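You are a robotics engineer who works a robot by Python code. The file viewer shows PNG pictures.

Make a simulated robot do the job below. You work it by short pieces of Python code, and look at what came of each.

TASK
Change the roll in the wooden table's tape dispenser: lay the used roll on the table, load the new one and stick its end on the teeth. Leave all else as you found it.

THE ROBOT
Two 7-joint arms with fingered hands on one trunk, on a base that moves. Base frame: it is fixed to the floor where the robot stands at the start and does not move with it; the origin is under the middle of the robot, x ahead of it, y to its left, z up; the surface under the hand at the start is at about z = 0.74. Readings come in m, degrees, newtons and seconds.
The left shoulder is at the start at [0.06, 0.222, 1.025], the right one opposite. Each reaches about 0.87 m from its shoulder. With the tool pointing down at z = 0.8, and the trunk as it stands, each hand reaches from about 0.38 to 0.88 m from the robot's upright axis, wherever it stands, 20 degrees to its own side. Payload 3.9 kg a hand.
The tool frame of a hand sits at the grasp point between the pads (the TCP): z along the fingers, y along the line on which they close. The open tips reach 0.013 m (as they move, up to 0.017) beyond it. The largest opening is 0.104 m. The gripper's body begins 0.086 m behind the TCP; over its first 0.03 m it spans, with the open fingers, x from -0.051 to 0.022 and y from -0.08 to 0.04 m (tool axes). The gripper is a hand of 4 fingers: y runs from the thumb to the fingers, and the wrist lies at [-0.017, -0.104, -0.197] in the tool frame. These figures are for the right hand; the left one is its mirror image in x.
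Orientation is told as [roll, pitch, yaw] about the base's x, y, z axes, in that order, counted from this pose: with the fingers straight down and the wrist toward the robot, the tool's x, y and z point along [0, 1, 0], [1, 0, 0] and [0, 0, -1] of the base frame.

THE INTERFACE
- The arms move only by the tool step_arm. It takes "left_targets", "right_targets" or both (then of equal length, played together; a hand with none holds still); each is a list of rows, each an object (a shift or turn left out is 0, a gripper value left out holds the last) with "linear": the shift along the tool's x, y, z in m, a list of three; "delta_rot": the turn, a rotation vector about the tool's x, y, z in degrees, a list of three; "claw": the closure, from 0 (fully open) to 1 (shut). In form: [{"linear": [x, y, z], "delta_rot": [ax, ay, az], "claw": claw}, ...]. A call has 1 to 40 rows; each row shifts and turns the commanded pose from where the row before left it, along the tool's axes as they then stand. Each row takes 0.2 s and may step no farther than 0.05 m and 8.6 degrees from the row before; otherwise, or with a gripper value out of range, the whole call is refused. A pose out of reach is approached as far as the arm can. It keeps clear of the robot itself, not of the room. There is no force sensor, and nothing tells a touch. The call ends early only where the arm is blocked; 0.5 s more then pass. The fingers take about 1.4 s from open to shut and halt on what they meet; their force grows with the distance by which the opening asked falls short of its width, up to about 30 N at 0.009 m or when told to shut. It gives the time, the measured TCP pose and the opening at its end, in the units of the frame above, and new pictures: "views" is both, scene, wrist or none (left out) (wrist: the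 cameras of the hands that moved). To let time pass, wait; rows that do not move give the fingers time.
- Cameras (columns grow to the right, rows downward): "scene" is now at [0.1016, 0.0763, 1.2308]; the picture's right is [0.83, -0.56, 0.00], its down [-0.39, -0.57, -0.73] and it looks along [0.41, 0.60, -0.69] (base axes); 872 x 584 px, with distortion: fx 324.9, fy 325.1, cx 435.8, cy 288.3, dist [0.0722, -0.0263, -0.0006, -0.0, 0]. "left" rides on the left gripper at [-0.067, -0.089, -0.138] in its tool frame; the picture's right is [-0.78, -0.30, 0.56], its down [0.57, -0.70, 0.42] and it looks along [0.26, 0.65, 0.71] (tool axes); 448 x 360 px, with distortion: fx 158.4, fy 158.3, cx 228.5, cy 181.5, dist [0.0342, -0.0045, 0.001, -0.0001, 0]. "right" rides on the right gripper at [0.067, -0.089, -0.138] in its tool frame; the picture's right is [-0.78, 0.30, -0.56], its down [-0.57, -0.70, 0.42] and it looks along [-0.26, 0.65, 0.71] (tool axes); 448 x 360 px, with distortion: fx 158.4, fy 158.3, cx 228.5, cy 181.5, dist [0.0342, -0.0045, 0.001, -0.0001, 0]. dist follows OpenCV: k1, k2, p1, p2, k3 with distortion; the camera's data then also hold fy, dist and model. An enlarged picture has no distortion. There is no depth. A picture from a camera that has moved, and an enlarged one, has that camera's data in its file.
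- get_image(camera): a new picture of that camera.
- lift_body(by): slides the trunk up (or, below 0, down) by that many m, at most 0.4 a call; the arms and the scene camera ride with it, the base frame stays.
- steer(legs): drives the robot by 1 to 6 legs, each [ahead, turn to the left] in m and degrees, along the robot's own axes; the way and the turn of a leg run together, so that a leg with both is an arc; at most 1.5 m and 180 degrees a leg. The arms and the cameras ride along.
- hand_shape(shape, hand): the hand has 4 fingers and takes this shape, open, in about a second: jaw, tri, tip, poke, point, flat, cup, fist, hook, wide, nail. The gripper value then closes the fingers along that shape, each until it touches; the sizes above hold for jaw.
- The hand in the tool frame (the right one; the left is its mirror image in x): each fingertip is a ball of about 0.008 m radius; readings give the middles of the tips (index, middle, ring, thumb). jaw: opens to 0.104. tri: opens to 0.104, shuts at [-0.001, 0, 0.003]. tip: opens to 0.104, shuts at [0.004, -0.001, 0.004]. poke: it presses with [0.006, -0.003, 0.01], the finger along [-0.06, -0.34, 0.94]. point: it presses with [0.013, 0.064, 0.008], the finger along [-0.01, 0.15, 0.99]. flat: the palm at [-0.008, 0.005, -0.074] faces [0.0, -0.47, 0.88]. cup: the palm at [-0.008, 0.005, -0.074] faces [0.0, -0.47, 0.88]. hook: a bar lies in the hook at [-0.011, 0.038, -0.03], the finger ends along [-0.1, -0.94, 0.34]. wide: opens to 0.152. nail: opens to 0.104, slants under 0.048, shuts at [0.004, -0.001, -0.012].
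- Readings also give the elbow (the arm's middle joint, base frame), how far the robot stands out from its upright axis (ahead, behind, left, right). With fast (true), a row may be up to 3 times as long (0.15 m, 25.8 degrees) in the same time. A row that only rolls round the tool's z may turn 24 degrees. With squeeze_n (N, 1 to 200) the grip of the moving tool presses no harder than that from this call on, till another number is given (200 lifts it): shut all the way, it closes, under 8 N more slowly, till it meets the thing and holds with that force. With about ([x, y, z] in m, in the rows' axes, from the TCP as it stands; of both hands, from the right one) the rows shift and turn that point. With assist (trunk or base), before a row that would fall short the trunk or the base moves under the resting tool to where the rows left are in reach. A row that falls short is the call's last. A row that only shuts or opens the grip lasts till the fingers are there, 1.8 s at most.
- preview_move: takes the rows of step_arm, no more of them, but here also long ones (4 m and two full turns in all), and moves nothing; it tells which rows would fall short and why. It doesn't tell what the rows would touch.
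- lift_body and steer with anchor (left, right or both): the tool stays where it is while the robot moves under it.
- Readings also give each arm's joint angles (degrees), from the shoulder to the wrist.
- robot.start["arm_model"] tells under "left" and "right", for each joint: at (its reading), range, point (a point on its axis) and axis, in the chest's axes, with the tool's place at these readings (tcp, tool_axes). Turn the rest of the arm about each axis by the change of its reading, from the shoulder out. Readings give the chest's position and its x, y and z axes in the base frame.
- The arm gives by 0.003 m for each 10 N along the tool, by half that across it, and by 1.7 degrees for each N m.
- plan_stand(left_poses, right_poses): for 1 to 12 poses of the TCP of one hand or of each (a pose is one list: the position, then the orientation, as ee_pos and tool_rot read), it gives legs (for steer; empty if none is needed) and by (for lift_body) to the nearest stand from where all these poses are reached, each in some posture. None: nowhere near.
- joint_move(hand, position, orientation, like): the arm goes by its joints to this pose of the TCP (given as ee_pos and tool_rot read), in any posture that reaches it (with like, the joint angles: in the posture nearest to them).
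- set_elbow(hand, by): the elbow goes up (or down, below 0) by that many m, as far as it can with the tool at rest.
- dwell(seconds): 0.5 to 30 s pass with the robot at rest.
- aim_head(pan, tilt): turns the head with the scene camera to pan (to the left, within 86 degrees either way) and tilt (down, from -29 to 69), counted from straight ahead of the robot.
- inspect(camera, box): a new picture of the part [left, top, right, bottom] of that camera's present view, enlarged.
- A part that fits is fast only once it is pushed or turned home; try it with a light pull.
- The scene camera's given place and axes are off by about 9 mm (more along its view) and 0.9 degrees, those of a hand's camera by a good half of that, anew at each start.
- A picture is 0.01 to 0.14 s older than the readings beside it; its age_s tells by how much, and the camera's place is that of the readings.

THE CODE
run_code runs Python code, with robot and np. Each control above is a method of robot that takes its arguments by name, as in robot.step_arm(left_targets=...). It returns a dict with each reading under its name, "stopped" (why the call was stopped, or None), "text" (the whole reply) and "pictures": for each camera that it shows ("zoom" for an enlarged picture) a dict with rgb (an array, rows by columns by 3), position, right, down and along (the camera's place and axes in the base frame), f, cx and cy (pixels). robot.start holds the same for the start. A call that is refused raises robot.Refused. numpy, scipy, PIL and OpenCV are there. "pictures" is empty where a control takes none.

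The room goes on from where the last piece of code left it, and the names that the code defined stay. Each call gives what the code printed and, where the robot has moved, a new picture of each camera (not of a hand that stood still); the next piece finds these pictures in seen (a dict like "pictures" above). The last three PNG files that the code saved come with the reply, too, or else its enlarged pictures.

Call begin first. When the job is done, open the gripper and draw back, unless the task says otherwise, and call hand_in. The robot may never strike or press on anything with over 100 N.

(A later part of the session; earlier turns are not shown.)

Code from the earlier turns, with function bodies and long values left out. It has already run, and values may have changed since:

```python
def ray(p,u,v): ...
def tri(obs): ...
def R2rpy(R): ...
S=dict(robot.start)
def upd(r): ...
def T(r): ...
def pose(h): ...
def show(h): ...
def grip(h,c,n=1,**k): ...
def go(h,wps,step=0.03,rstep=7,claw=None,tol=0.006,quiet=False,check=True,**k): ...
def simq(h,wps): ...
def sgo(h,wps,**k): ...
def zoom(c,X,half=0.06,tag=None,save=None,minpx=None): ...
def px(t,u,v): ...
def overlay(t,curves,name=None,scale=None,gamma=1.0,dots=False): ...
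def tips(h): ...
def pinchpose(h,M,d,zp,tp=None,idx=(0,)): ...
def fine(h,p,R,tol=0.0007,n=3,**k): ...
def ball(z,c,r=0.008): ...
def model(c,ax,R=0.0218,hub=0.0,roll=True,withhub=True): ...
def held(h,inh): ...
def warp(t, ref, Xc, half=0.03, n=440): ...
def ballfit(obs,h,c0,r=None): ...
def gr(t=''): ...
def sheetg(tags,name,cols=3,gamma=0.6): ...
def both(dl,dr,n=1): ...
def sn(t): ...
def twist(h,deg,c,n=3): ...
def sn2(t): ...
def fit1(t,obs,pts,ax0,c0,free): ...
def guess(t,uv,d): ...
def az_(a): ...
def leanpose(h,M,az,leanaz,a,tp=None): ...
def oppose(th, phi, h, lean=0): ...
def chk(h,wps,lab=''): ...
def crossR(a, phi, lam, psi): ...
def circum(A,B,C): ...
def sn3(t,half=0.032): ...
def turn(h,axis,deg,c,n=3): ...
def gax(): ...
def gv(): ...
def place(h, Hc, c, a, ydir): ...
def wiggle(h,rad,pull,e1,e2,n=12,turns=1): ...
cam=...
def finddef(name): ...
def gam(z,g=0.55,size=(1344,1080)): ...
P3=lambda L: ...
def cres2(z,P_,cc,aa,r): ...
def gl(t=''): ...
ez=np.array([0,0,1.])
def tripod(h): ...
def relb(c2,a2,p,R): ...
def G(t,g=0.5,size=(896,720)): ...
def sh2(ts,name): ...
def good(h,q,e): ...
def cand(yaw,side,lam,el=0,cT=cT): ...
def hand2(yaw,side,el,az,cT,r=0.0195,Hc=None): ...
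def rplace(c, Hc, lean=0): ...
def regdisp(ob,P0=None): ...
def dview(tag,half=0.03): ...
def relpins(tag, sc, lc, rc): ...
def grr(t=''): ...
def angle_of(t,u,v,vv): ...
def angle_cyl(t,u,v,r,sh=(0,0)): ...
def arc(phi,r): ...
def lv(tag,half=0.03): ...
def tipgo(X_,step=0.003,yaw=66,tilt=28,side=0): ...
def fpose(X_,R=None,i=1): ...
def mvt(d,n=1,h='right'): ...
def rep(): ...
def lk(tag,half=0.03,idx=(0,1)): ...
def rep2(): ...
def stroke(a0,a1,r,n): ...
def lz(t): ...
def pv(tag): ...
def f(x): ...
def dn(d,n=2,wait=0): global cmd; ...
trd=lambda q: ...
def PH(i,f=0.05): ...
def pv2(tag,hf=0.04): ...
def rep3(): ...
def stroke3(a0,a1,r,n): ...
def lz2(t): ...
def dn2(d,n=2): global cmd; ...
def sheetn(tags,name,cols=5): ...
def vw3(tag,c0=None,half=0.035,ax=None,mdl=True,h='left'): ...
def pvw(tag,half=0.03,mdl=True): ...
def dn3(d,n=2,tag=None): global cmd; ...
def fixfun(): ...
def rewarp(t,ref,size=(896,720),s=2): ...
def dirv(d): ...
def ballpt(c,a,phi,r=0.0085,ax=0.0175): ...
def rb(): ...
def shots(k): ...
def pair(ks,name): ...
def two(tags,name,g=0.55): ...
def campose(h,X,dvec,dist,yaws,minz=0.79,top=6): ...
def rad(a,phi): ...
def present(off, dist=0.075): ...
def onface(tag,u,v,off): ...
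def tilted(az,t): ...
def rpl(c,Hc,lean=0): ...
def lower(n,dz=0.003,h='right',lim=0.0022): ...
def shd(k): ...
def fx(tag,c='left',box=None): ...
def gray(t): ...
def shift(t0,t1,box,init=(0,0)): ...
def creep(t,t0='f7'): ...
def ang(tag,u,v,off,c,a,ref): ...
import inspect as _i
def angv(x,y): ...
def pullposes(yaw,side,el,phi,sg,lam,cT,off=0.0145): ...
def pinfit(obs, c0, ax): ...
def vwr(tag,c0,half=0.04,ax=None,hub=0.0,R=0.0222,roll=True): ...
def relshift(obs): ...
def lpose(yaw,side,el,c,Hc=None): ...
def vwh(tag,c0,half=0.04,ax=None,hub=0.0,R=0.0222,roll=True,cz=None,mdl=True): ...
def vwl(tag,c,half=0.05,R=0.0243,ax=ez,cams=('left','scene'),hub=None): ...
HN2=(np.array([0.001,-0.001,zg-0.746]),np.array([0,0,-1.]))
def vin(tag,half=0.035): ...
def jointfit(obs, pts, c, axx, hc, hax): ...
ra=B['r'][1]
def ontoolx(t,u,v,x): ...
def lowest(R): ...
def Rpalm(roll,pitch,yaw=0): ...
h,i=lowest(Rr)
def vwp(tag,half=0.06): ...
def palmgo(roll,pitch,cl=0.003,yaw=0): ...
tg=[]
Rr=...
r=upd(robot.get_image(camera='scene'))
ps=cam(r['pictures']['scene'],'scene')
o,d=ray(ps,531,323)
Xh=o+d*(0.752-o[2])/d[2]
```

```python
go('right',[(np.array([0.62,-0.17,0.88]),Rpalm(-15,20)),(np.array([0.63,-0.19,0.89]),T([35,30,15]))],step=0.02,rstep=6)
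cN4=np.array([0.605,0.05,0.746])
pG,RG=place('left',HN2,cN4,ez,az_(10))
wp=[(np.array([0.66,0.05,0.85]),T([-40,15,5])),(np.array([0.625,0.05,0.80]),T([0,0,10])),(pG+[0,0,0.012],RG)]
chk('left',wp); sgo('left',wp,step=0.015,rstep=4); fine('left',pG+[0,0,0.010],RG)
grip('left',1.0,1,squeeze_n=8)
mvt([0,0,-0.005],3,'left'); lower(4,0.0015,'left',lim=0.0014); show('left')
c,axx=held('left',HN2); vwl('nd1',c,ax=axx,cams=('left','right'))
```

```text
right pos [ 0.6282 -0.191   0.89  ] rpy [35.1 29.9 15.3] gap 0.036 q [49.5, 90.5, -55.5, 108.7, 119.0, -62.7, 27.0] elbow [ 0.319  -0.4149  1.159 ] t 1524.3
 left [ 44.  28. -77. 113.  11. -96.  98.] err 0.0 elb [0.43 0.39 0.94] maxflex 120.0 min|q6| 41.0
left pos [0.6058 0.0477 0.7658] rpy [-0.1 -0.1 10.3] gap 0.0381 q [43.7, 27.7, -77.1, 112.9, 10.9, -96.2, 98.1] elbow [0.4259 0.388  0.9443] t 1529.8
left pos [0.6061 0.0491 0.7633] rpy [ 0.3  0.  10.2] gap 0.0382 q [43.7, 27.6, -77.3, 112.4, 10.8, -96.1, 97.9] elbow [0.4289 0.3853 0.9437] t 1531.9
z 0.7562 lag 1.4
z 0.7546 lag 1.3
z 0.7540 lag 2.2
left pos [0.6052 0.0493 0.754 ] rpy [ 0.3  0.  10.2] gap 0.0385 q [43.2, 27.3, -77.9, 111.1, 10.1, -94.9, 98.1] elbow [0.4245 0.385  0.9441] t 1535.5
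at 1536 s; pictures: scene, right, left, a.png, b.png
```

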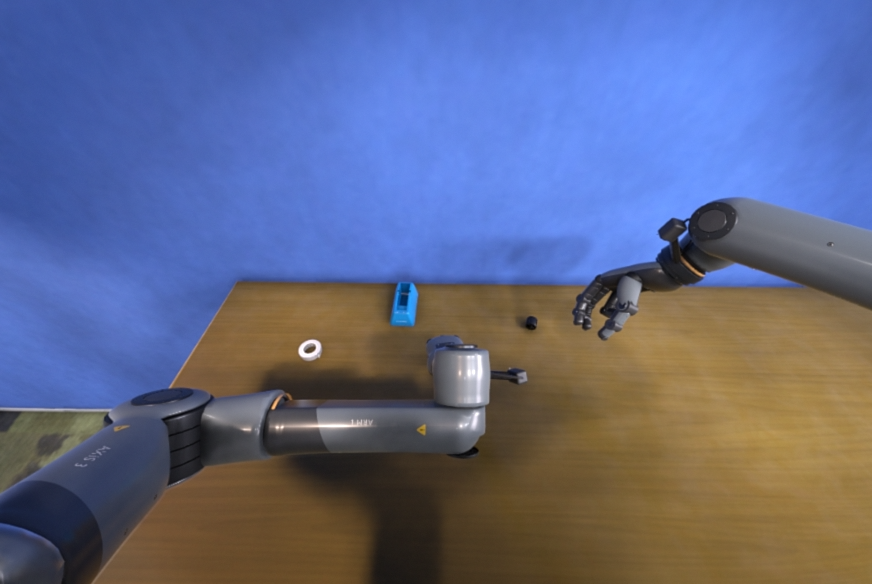

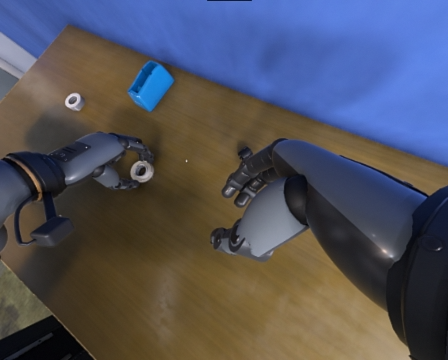

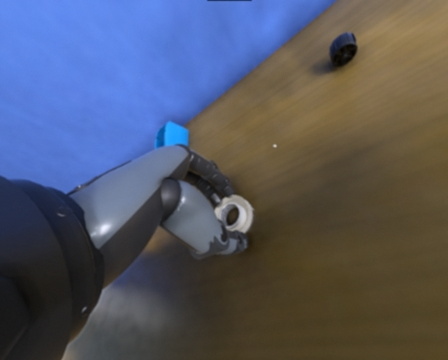

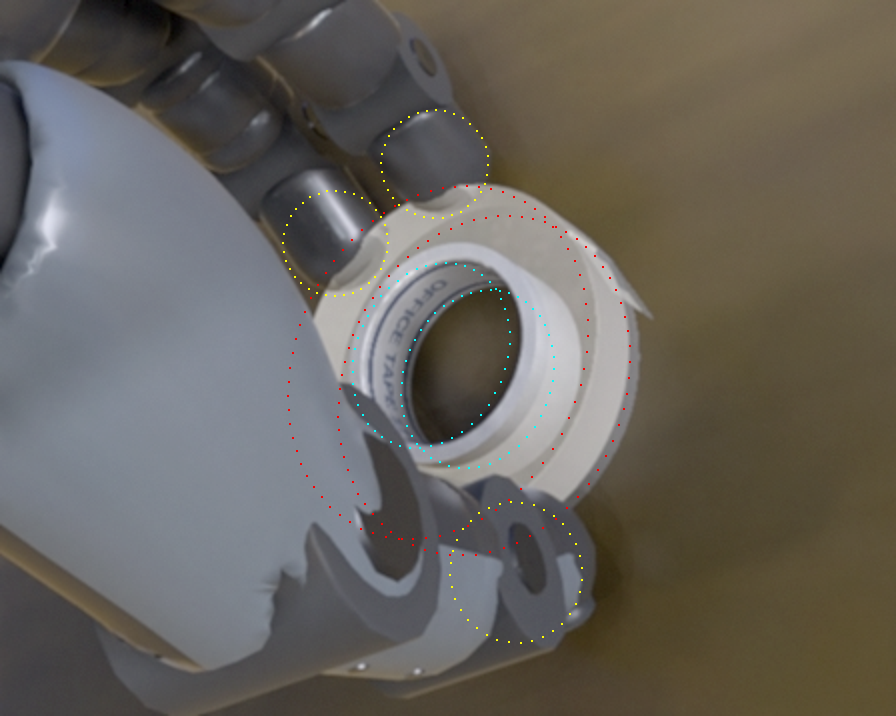

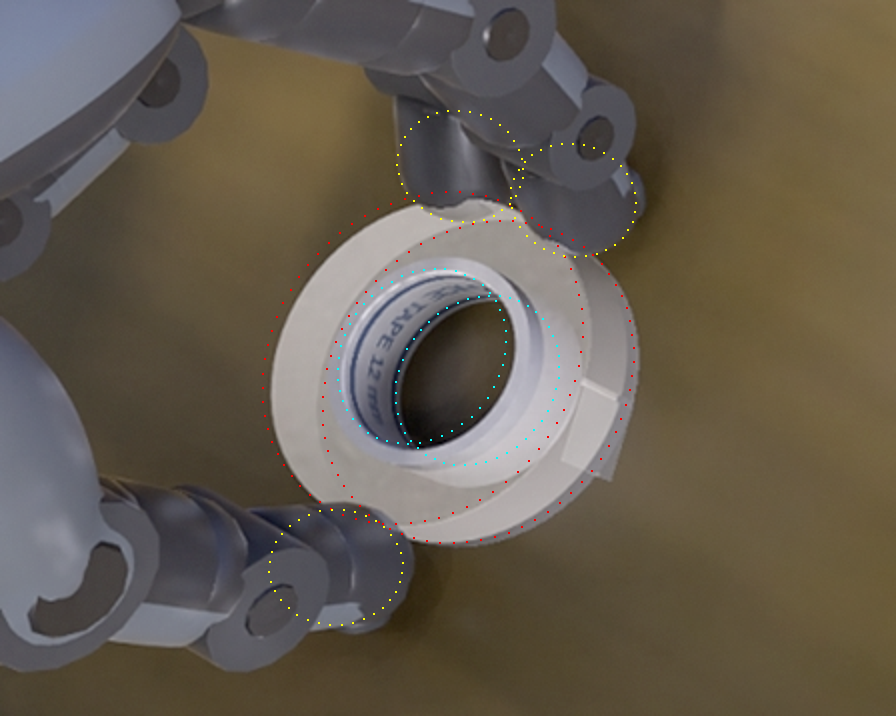

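```python
upd(robot.step_arm(left_targets=[{'claw':c_} for c_ in (0.62,0.58,0.54,0.50,0.45,0.40,0.35)])); upd(robot.dwell(seconds=0.5))
mvt([0,0,0.02],4,'left'); mvt([0,0,0.02],2,'left')
wp=[(np.array([0.63,0.13,0.82]),T([0,0,-40])),(np.array([0.635,0.18,0.80]),T([0,-25,-85]))]
chk('left',wp); sgo('left',wp,step=0.025,rstep=7)
for cn,nm in (('right','a.png'),('left','b.png'),('scene','c.png')):
    z=zoom(cn,Xh,0.03,'ht'+cn[0],minpx=12); overlay(z,[],nm,gamma=0.55)
```

```text
left [ 28.  61. -39. 108. 117. -49. -65.] err 0.0001 elb [0.34 0.54 1.01] maxflex 127.0 min|q6| 34.0
left pos [0.632  0.1782 0.8005] rpy [ -0.1 -25.3 -85. ] gap 0.0693 q [38.6, 67.0, -53.4, 106.6, 130.4, -42.1, -72.8] elbow [0.3627 0.5431 1.0498] t 1543.9
at 1544 s; pictures: scene, left, a.png, b.png, c.png
```

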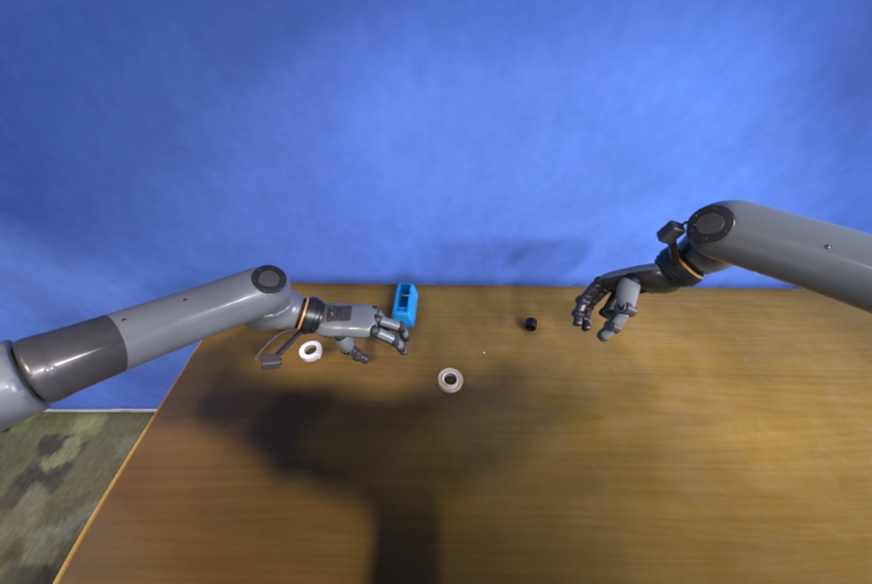

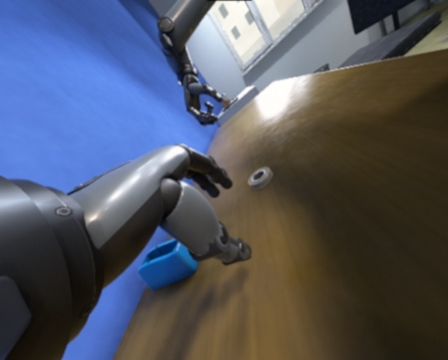

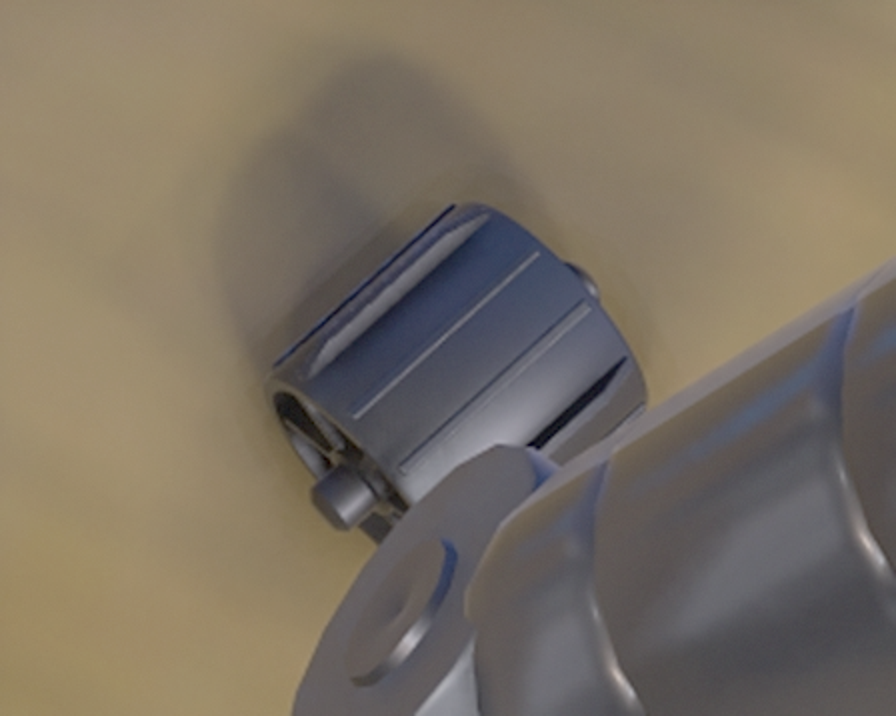

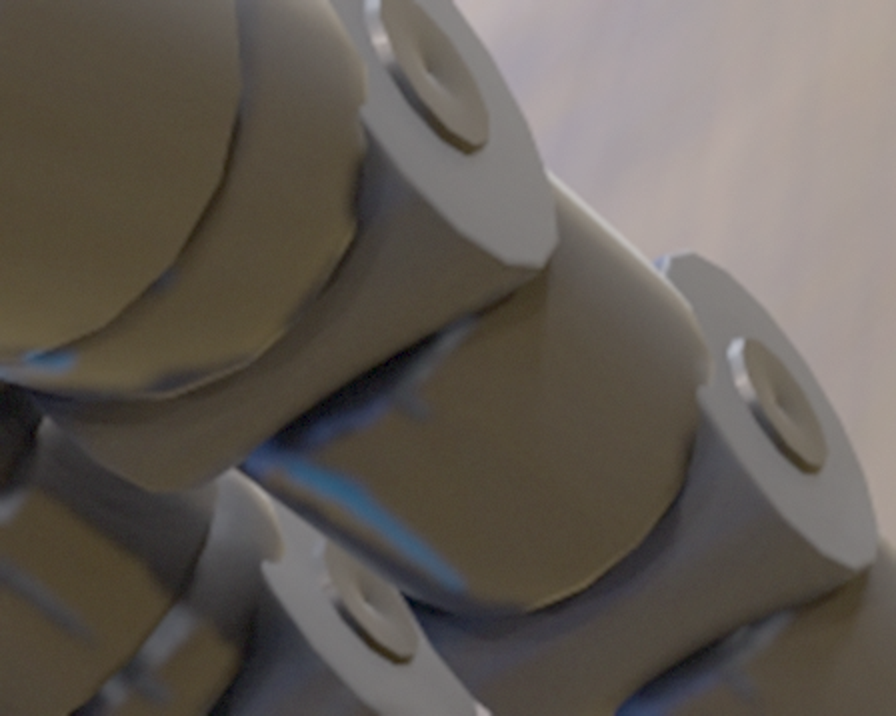

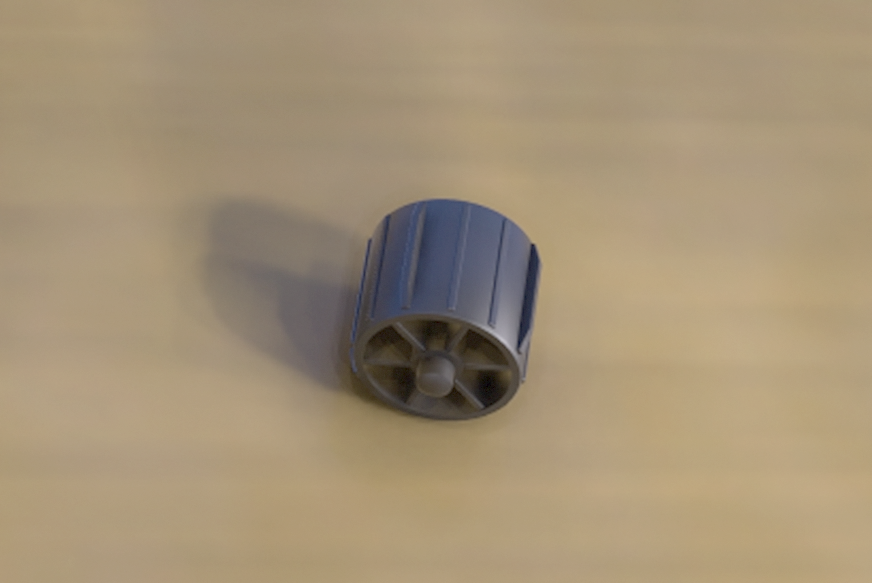

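```python
Pn,en=tri([px('htr',333,508),px('hts',434,378)]); print(Pn,en)
def onzp(t,u,v,z):
    o,d=ray(*px(t,u,v)); return o+d*(z-o[2])/d[2]
Pf=onzp('htr',583,284,Pn[2]); hdir=(Pf-Pn)/np.linalg.norm(Pf-Pn); print(Pf,np.linalg.norm(Pf-Pn),np.degrees(np.arctan2(hdir[1],hdir[0])))
hc0=Pn+hdir*0.0146
for cn,nm in (('r','a.png'),('s','c.png')): overlay('ht'+cn,model(hc0,hdir,roll=False),nm,gamma=0.55)
upd(robot.hand_shape(shape='tip',hand='right')); S['right_shape']='tip'; grip('right',0.68,1); upd(robot.dwell(seconds=0.5)); tp68=np.array(S['right_fingertips']); print(tp68)
tp80=np.array([[0.0083,0.0172,0.0045],[0,0,0],[0,0,0],[0.0,-0.0195,0.0028]])
def hubpick(hc0,hdir,beta,back=0.006):
    y=np.cross(ez,hdir); zp=np.cos(np.radians(beta))*hdir-np.sin(np.radians(beta))*ez
    M=hc0-hdir*back; M[2]=0.752
    return pinchpose('right',M,y,zp,tp=tp80)
for beta in (45,55):
    pK,RK=hubpick(hc0,hdir,beta); print(beta,pK,np.round(R2rpy(RK)),'cam',pK+RK@[0.067,-0.089,-0.138],'wrist',pK+RK@[-0.017,-0.104,-0.197])
    chk('right',[(np.array([0.70,-0.17,0.85]),T([0,0,40])),(pK+[0,0,0.05],RK),(pK,RK)])
```

```text
[ 0.7306 -0.1349  0.7541] [0.00036314744930619725, 0.0003631474493060945]
[ 0.7572 -0.1439  0.7541] 0.028067664811539505 -18.78476199152459
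[[ 0.0086  0.0237  0.0042]
 [-0.0109 -0.0024 -0.0461]
 [-0.0294 -0.0072 -0.0535]
 [-0.0001 -0.0249  0.0033]]
45 [ 0.7392 -0.1378  0.7576] [-44. -11.  64.] cam [ 0.567  -0.1618  0.7927] wrist [ 0.5697 -0.2005  0.8889]
 right [  9.  56. -43. 105.  -3. -17.   7.] err 0.0 elb [ 0.27 -0.37  0.96] maxflex 120.0 min|q6| 17.0
55 [ 0.7401 -0.1381  0.7575] [-34.  -9.  62.] cam [ 0.576  -0.1648  0.819 ] wrist [ 0.5942 -0.2088  0.9111]
 right [ 19.  64. -51. 107.  18. -19.   3.] err 0.0 elb [ 0.31 -0.39  1.  ] maxflex 119.0 min|q6| 19.0
at 1547 s; pictures: scene, a.png, c.png
```

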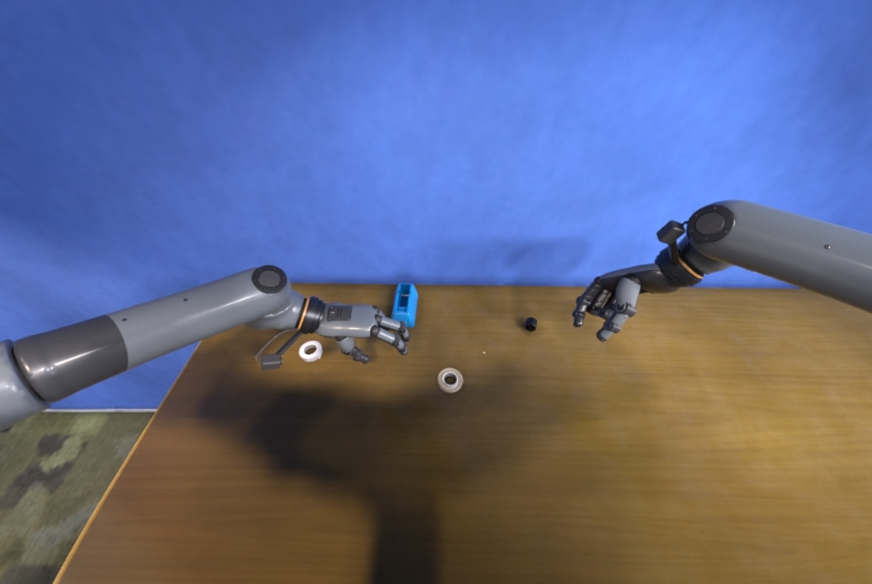

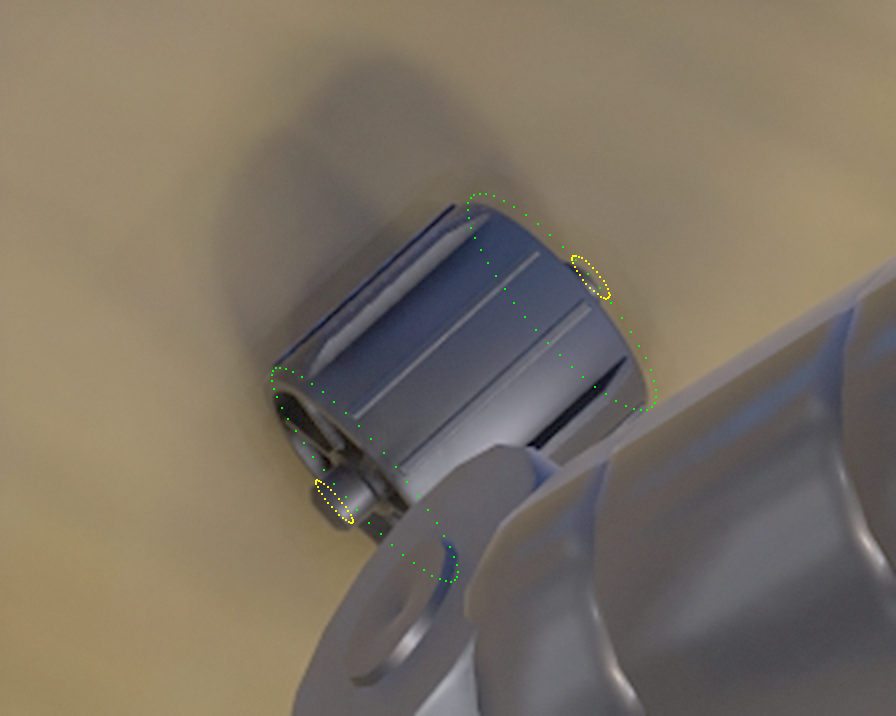

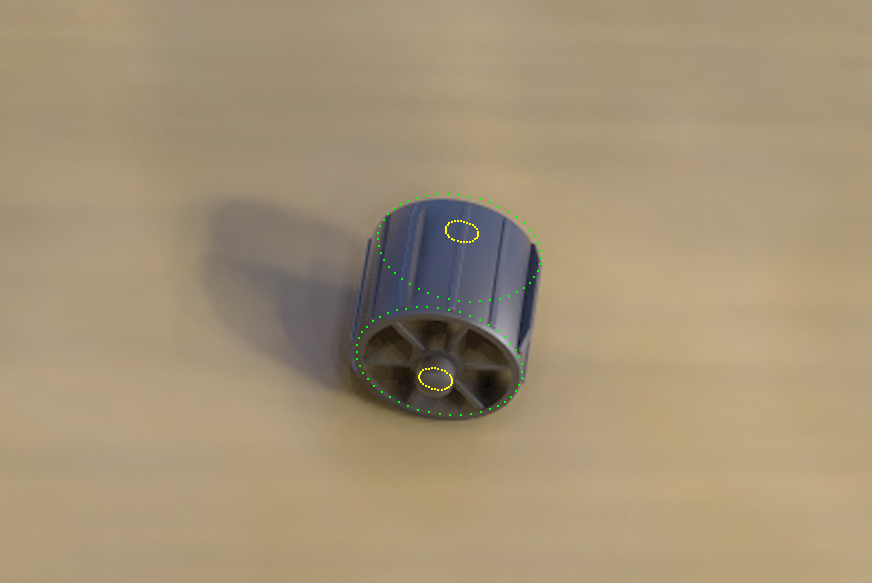

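```python
hc0=np.array([hc0[0]+0.001,hc0[1]-0.0005,0.7518])
pK,RK=hubpick(hc0,hdir,46)
wp=[(np.array([0.70,-0.17,0.85]),T([0,0,40])),(pK+[0,0,0.06],RK),(pK+[0,0,0.03],RK)]
go('right',wp,step=0.02,rstep=6); fine('right',pK+[0,0,0.028],RK)
def vwk(tag,c,ax,half=0.035,cams=('right','scene'),roll=None):
    for cn,nm in zip(cams,('a.png','b.png','c.png')):
        z=zoom(cn,c,half,tag+cn[0],minpx=13); tp=tips('right')
        overlay(z,model(c,ax,roll=False)+[(ball(z,tp[i]),(255,0,255)) for i in (0,3)]+(model(roll,ez,0.0243,withhub=False) if roll is not None else []),nm,gamma=0.55)
vwk('hk1',hc0,hdir,0.045)
```

```text
right pos [ 0.7423 -0.1385  0.7887] rpy [-42.9 -10.9  63.7] gap 0.0341 q [15.2, 65.0, -47.0, 109.7, -1.4, -18.7, 14.9] elbow [ 0.2918 -0.3912  0.9936] t 1551.6
right pos [ 0.7403 -0.1375  0.785 ] rpy [-43.  -10.8  63.7] gap 0.0341 q [14.6, 64.5, -46.8, 109.7, -2.0, -18.7, 14.8] elbow [ 0.2874 -0.39    0.9905] t 1553.1
at 1553 s; pictures: scene, right, a.png, b.png
```

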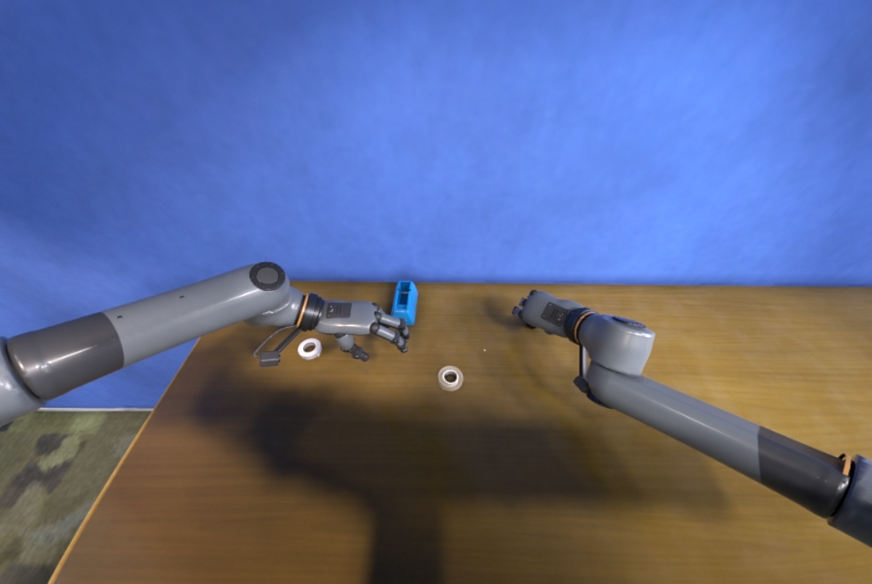

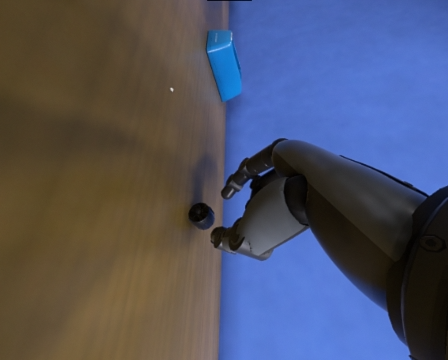

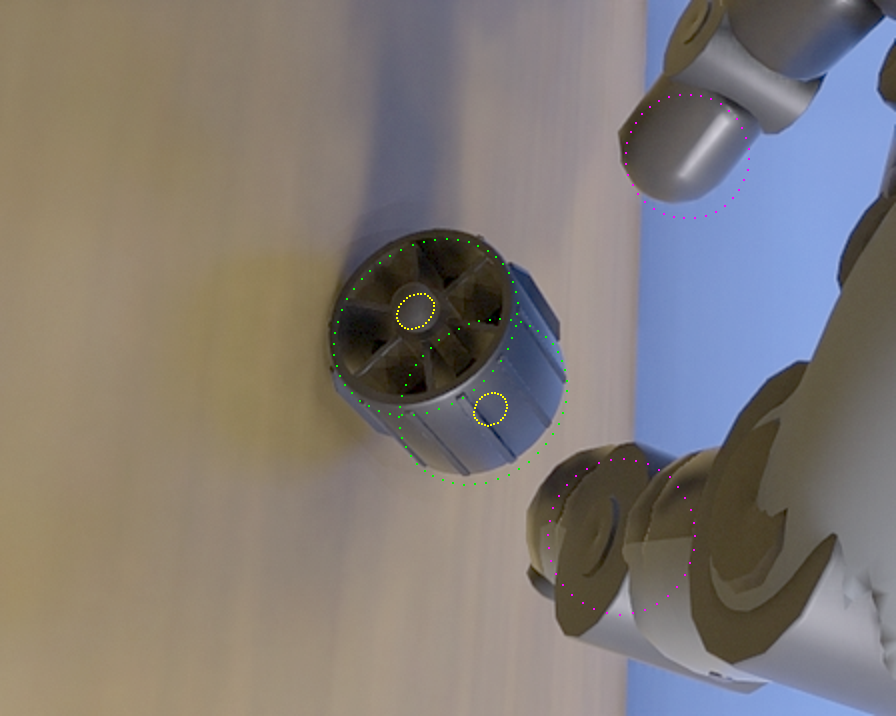

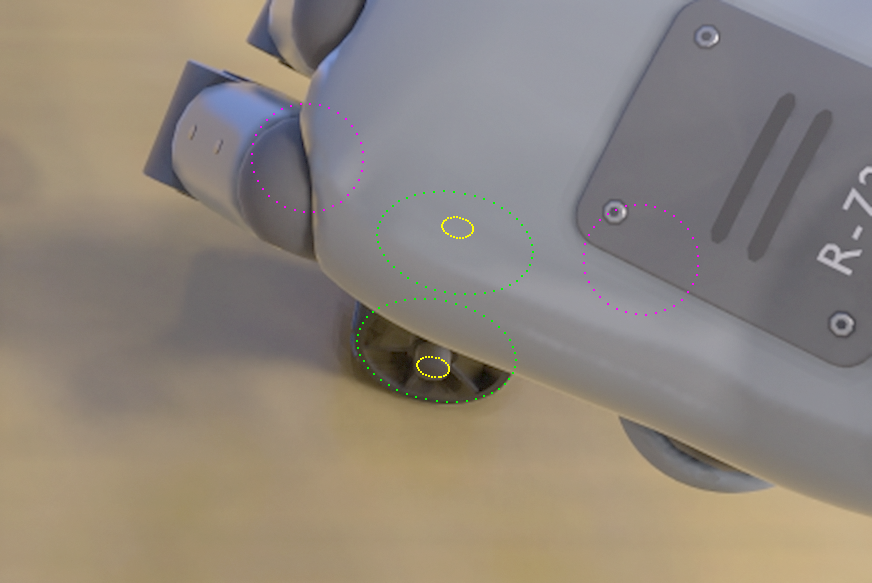

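```python
mvt([0,0,-0.02],5); lower(3,0.0024,lim=0.002); show('right'); print(tips('right')[[0,3]])
vwk('hk2',hc0,hdir,0.04,cams=('right','left'))
```

```text
z 0.7621 lag 0.3
z 0.7604 lag 1.0
z 0.7565 lag -0.5
right pos [ 0.7394 -0.1384  0.7565] rpy [-43.  -10.7  63.7] gap 0.0341 q [12.5, 60.2, -46.1, 105.5, -5.1, -16.6, 13.7] elbow [ 0.2846 -0.3794  0.9715] t 1556.6
[[ 0.7474 -0.1145  0.7521]
 [ 0.7309 -0.1609  0.7496]]
at 1557 s; pictures: scene, right, a.png, b.png
```

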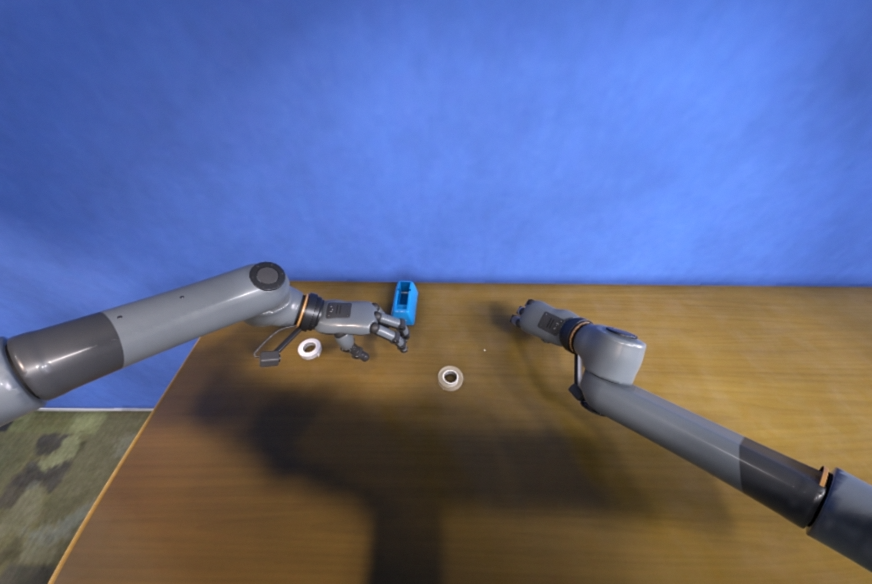

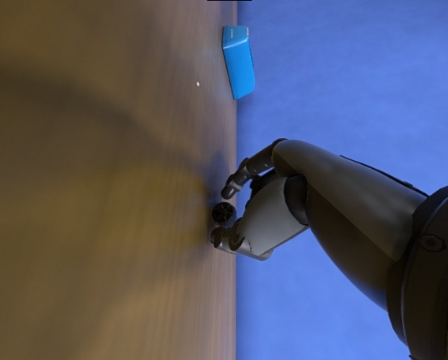

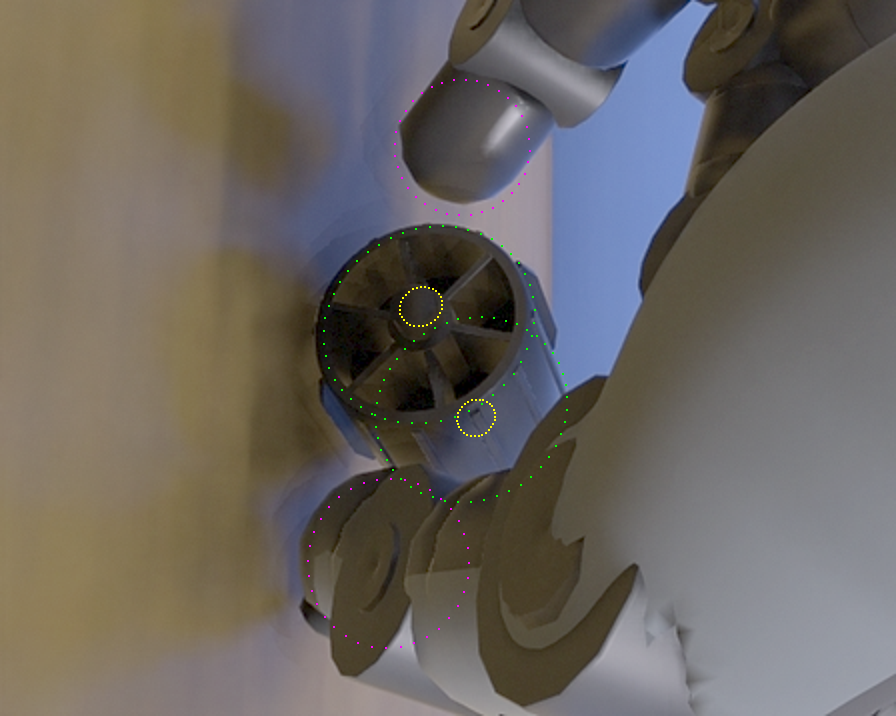

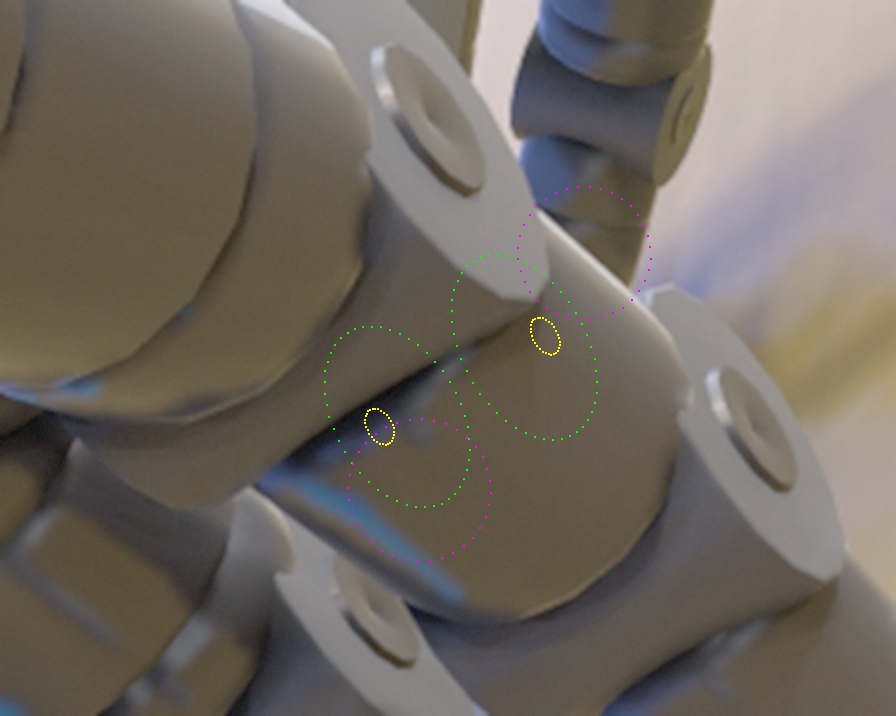

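```python
mvt([0,0,0.0005],1)
grip('right',1.0,1,squeeze_n=7); upd(robot.dwell(seconds=0.8)); show('right'); print(np.array(S['right_fingertips'])[[0,3]]); pr,Rr=pose('right')
zoom('right',hc0,0.04,'hk3')
HK=(Rr.T@(hc0-pr),Rr.T@hdir)
mvt([0,0,0.008],4); upd(robot.dwell(seconds=0.5)); print(np.array(S['right_fingertips'])[[0,3]]); c,axx=held('right',HK)
overlay('hk3',model(hc0,hdir,roll=False),'c.png',gamma=0.55)
vwk('hk4',c,axx,0.04,cams=('right',))
```

```text
right pos [ 0.7395 -0.1384  0.7563] rpy [-43.  -10.7  63.6] gap 0.0206 q [12.5, 60.2, -46.1, 105.4, -5.1, -16.6, 13.7] elbow [ 0.2846 -0.3794  0.9715] t 1558.8
[[ 0.0084  0.0179  0.0045]
 [-0.0009 -0.0174  0.0015]]
[[ 0.0083  0.0172  0.0043]
 [ 0.     -0.0185  0.0032]]
at 1561 s; pictures: scene, right, c.png, a.png
```

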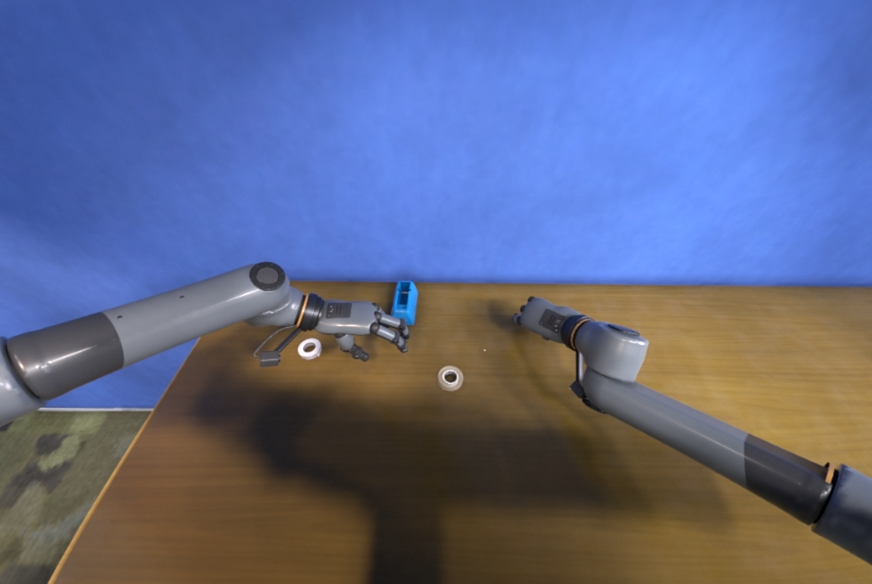

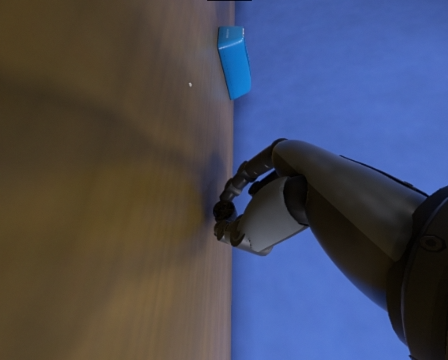

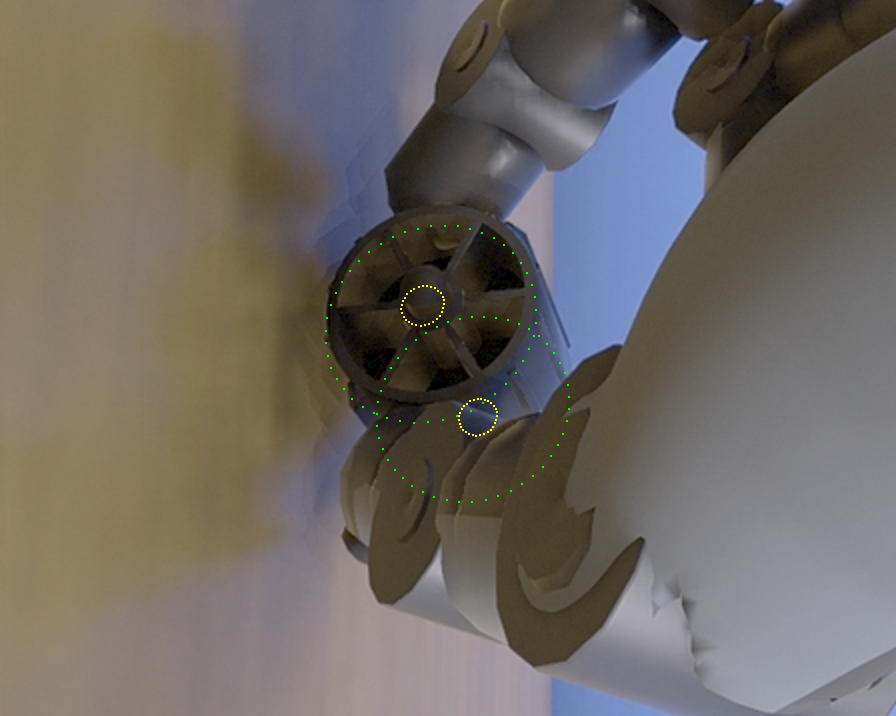

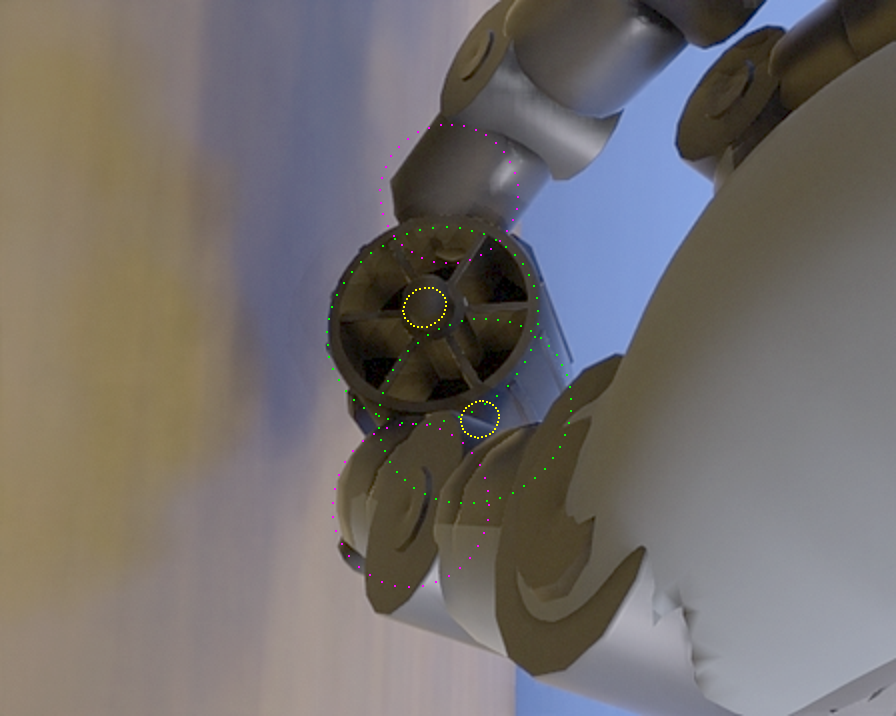

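```python
def hubpose(c,hd,yaw):
    return place('right',HK,c,hd,az_(yaw))
def hd_(yaw,el): # hub axis: ahead of the pinch line, tipped down by el
    f=az_(yaw-90); return np.cos(np.radians(el))*f-np.sin(np.radians(el))*ez
for yf in (0,20,40):
    wp=[hubpose([0.735,-0.135,0.785],hd_(65,15),65),hubpose([0.70,-0.10,0.79],hd_(55,45),55),hubpose([0.65,-0.03,0.79],hd_((yf+45)/2,75),(yf+45)/2),hubpose([0.605,0.05,0.785],-ez,yf),hubpose([0.605,0.05,0.755],-ez,yf)]
    o=simq('right',wp); print(yf,np.round(R2rpy(wp[-1][1])),[np.round(q).astype(int).tolist() for q,e in o[::2]]); chk('right',wp)
    p_,R_=wp[-1]; print(' cam',p_+R_@[0.067,-0.089,-0.138],'wrist',p_+R_@[-0.017,-0.104,-0.197])
```

```text
0 [46.  7.  0.] [[25, 68, -55, 113, 14, -28, 10], [39, 70, -58, 115, 54, -45, 2], [39, 67, -53, 113, 74, -49, 14], [30, 67, -49, 118, 70, -43, 42], [7, 51, -44, 127, 28, -42, 81], [6, 49, -45, 123, 26, -39, 79]]
 right [  6.  49. -45. 123.  26. -39.  79.] err 0.0 elb [ 0.26 -0.34  0.92] maxflex 127.0 min|q6| 28.0
 cam [ 0.5361 -0.0061  0.916 ] wrist [ 0.5188 -0.1071  0.8994]
20 [46.  7. 20.] [[25, 68, -55, 113, 14, -28, 10], [39, 70, -58, 115, 54, -45, 2], [39, 66, -52, 112, 79, -50, 13], [30, 64, -50, 118, 78, -40, 38], [23, 58, -51, 120, 66, -35, 49]]
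 right [ 23.  57. -52. 118.  66. -34.  48.] err 0.0 elb [ 0.33 -0.36  0.97] maxflex 122.0 min|q6| 28.0
 cam [ 0.5595 -0.0263  0.916 ] wrist [ 0.5777 -0.1271  0.8994]
40 [46.  7. 40.] [[25, 68, -55, 113, 14, -28, 10], [39, 70, -58, 115, 54, -45, 2], [41, 65, -52, 110, 84, -52, 6], [37, 59, -50, 109, 96, -50, 14], [35, 55, -52, 108, 98, -47, 15]]
 right [ 34.  53. -52. 106.  97. -46.  13.] err 0.0 elb [ 0.38 -0.34  0.99] maxflex 116.0 min|q6| 28.0
 cam [ 0.5883 -0.0373  0.916 ] wrist [ 0.6399 -0.1257  0.8994]
at 1561 s; pictures: none, as the robot has not moved
```

```python
yf=30
wp=[hubpose([0.735,-0.135,0.785],hd_(65,15),65),hubpose([0.70,-0.10,0.79],hd_(55,45),55),hubpose([0.65,-0.03,0.79],hd_(40,75),40),hubpose([0.605,0.05,0.785],-ez,yf)]
go('right',wp,step=0.012,rstep=4); pV,RV=hubpose([0.605,0.05,0.776],-ez,yf); fine('right',pV,RV,step=0.005)
def vwt(tag,half=0.035,mdl=True):
    c,axx=held('right',HK)
    for cn,nm in (('right','a.png'),('left','b.png'),('scene','c.png')):
        z=zoom(cn,(c+cN4)/2,half,tag+cn[0],minpx=13); overlay(z,model(c,axx,roll=False)+model(cN4,ez,0.0243,withhub=False) if mdl else [],nm,gamma=0.55)
vwt('ti1',0.04)
```

```text
right pos [0.6085 0.047  0.7904] rpy [45.7  7.4 29.8] gap 0.0215 q [42.6, 65.0, -65.4, 116.8, 91.6, -29.7, 32.9] elbow [ 0.3798 -0.3712  1.0419] t 1566.9
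right pos [0.6078 0.0467 0.7798] rpy [45.6  7.5 30.4] gap 0.0215 q [42.1, 63.8, -65.5, 115.3, 92.6, -29.9, 30.6] elbow [ 0.3854 -0.3687  1.0382] t 1568.8
at 1569 s; pictures: scene, right, a.png, b.png, c.png
```

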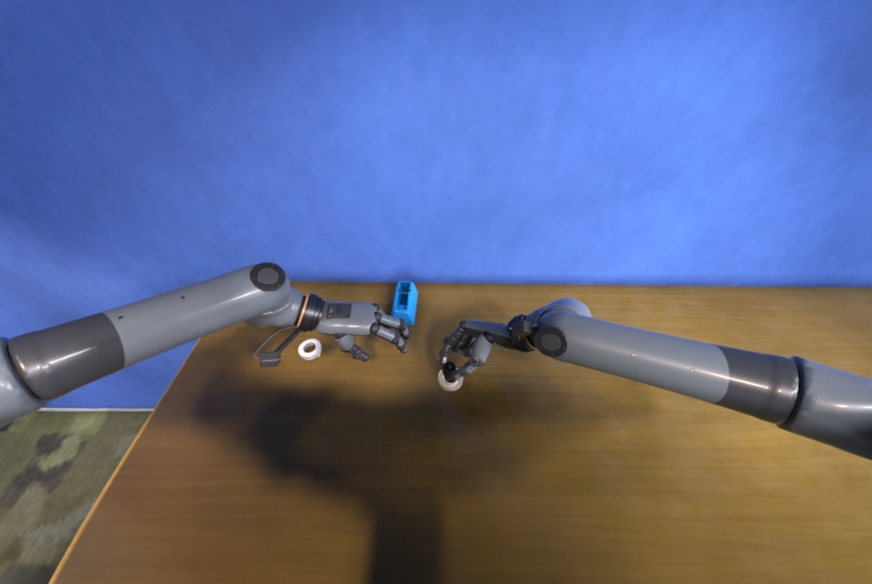

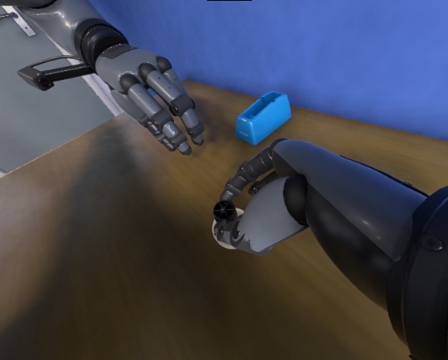

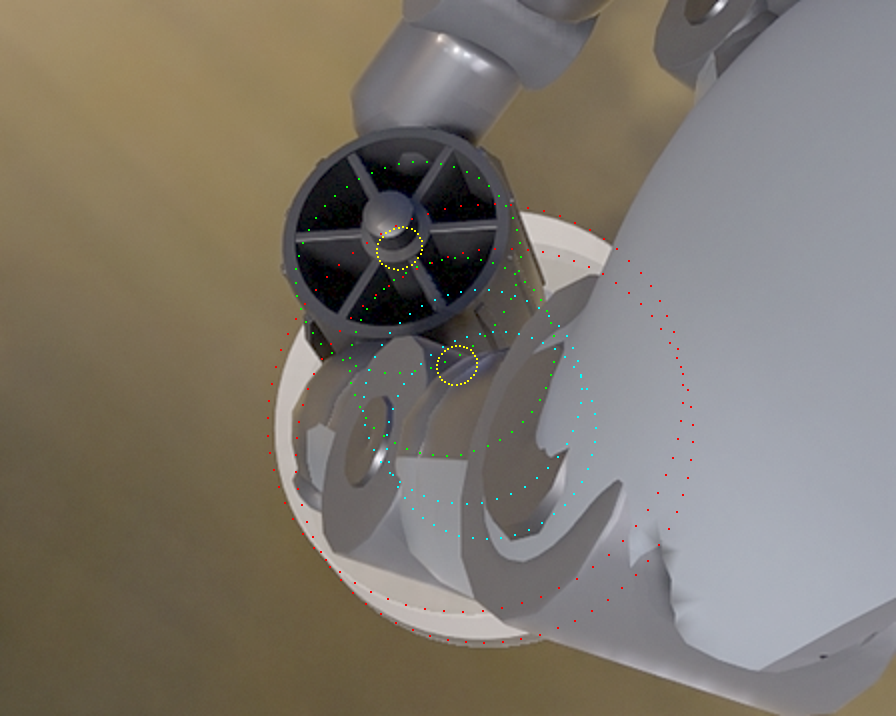

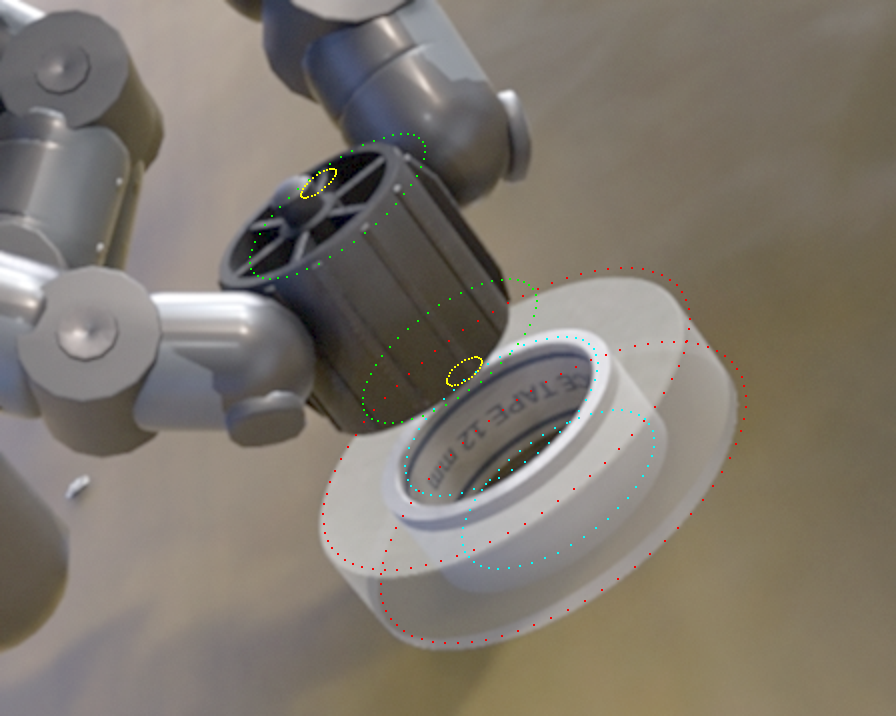

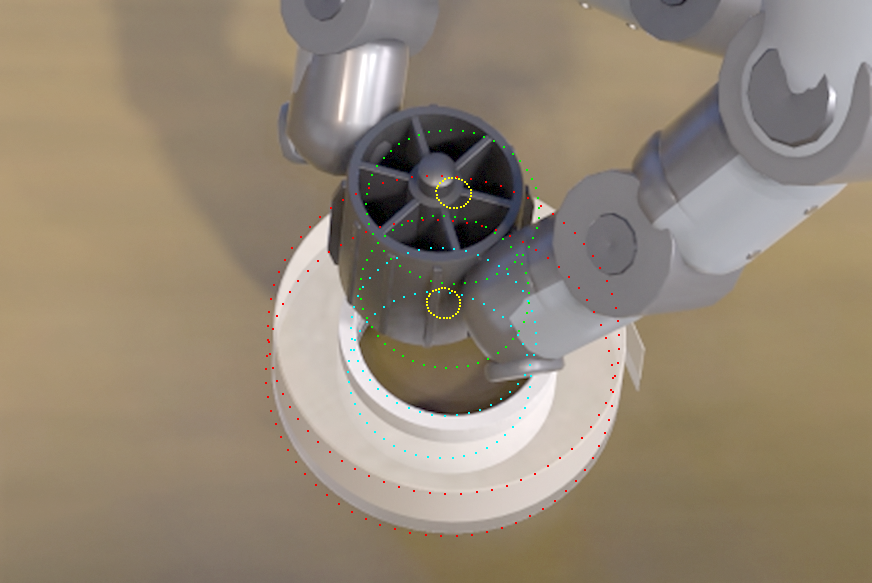

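```python
src=_i.getsource(jointfit).replace("e1=np.cross(hax,ez)","e1=np.cross(hax,[0.9,0.1,0.3])"); exec(src)
c,hax=held('right',HK)
obs=[('ti1l','r',-0.006,0.0128,[(594,362),(570,343),(520,350),(450,395),(408,455),(412,495),(445,506),(510,480),(570,425)]),
('ti1l','r',-0.006,0.0243,[(630,277),(682,310),(660,410),(540,515),(400,575),(325,545),(335,465)]),
('ti1l','h',-0.011,0.0114,[(222,275),(250,215),(320,162),(385,143),(403,170),(365,225),(300,270),(245,290)]),
('ti1l','h',0.011,0.0114,[(508,320),(490,362),(440,405),(370,433)]),
('ti1s','r',-0.006,0.0128,[(360,345),(385,390),(445,413),(505,395)]),
('ti1s','r',-0.006,0.0243,[(328,213),(278,320),(310,430),(445,490),(580,430),(626,335)]),
('ti1s','h',-0.011,0.0114,[(436,107),(375,130),(346,185),(380,245),(436,262),(500,238),(526,185),(495,125)]),
('ti1s','h',0.011,0.0114,[(355,305),(385,335),(430,345)]),
('ti1r','h',-0.011,0.0114,[(400,127),(320,168),(284,245),(320,318),(390,338),(480,295),(511,215),(480,152)]),
('ti1r','r',-0.006,0.0243,[(275,430),(295,335),(530,211),(600,238)]),
('ti1r','r',0.006,0.0243,[(400,630),(480,647),(540,638)])]
pts=[('ti1r','h',-0.0146,(388,212)),('ti1s','h',-0.0146,(436,170)),('ti1l','h',-0.0146,(294,189))]
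B,sh,lat2=jointfit(obs,pts,cN4,-ez,c,hax)
for cn,nm in (('r','a.png'),('l','b.png'),('s','c.png')):
    t='ti1'+cn; overlay(t,model(B['r'][0]+sh[t],B['r'][1],0.0243,withhub=False)+model(B['h'][0]+sh[t],B['h'][1],roll=False),nm,gamma=0.55)
```

```text
rms 1.46 gap mm 13.1 lateral mm [-1.93 -3.03  0.03] roll ax [ 0.0017 -0.0117 -0.9999] hub ax [ 0.0244 -0.0104 -0.9996] angle 1.3
at 1569 s; pictures: a.png, b.png, c.png
```

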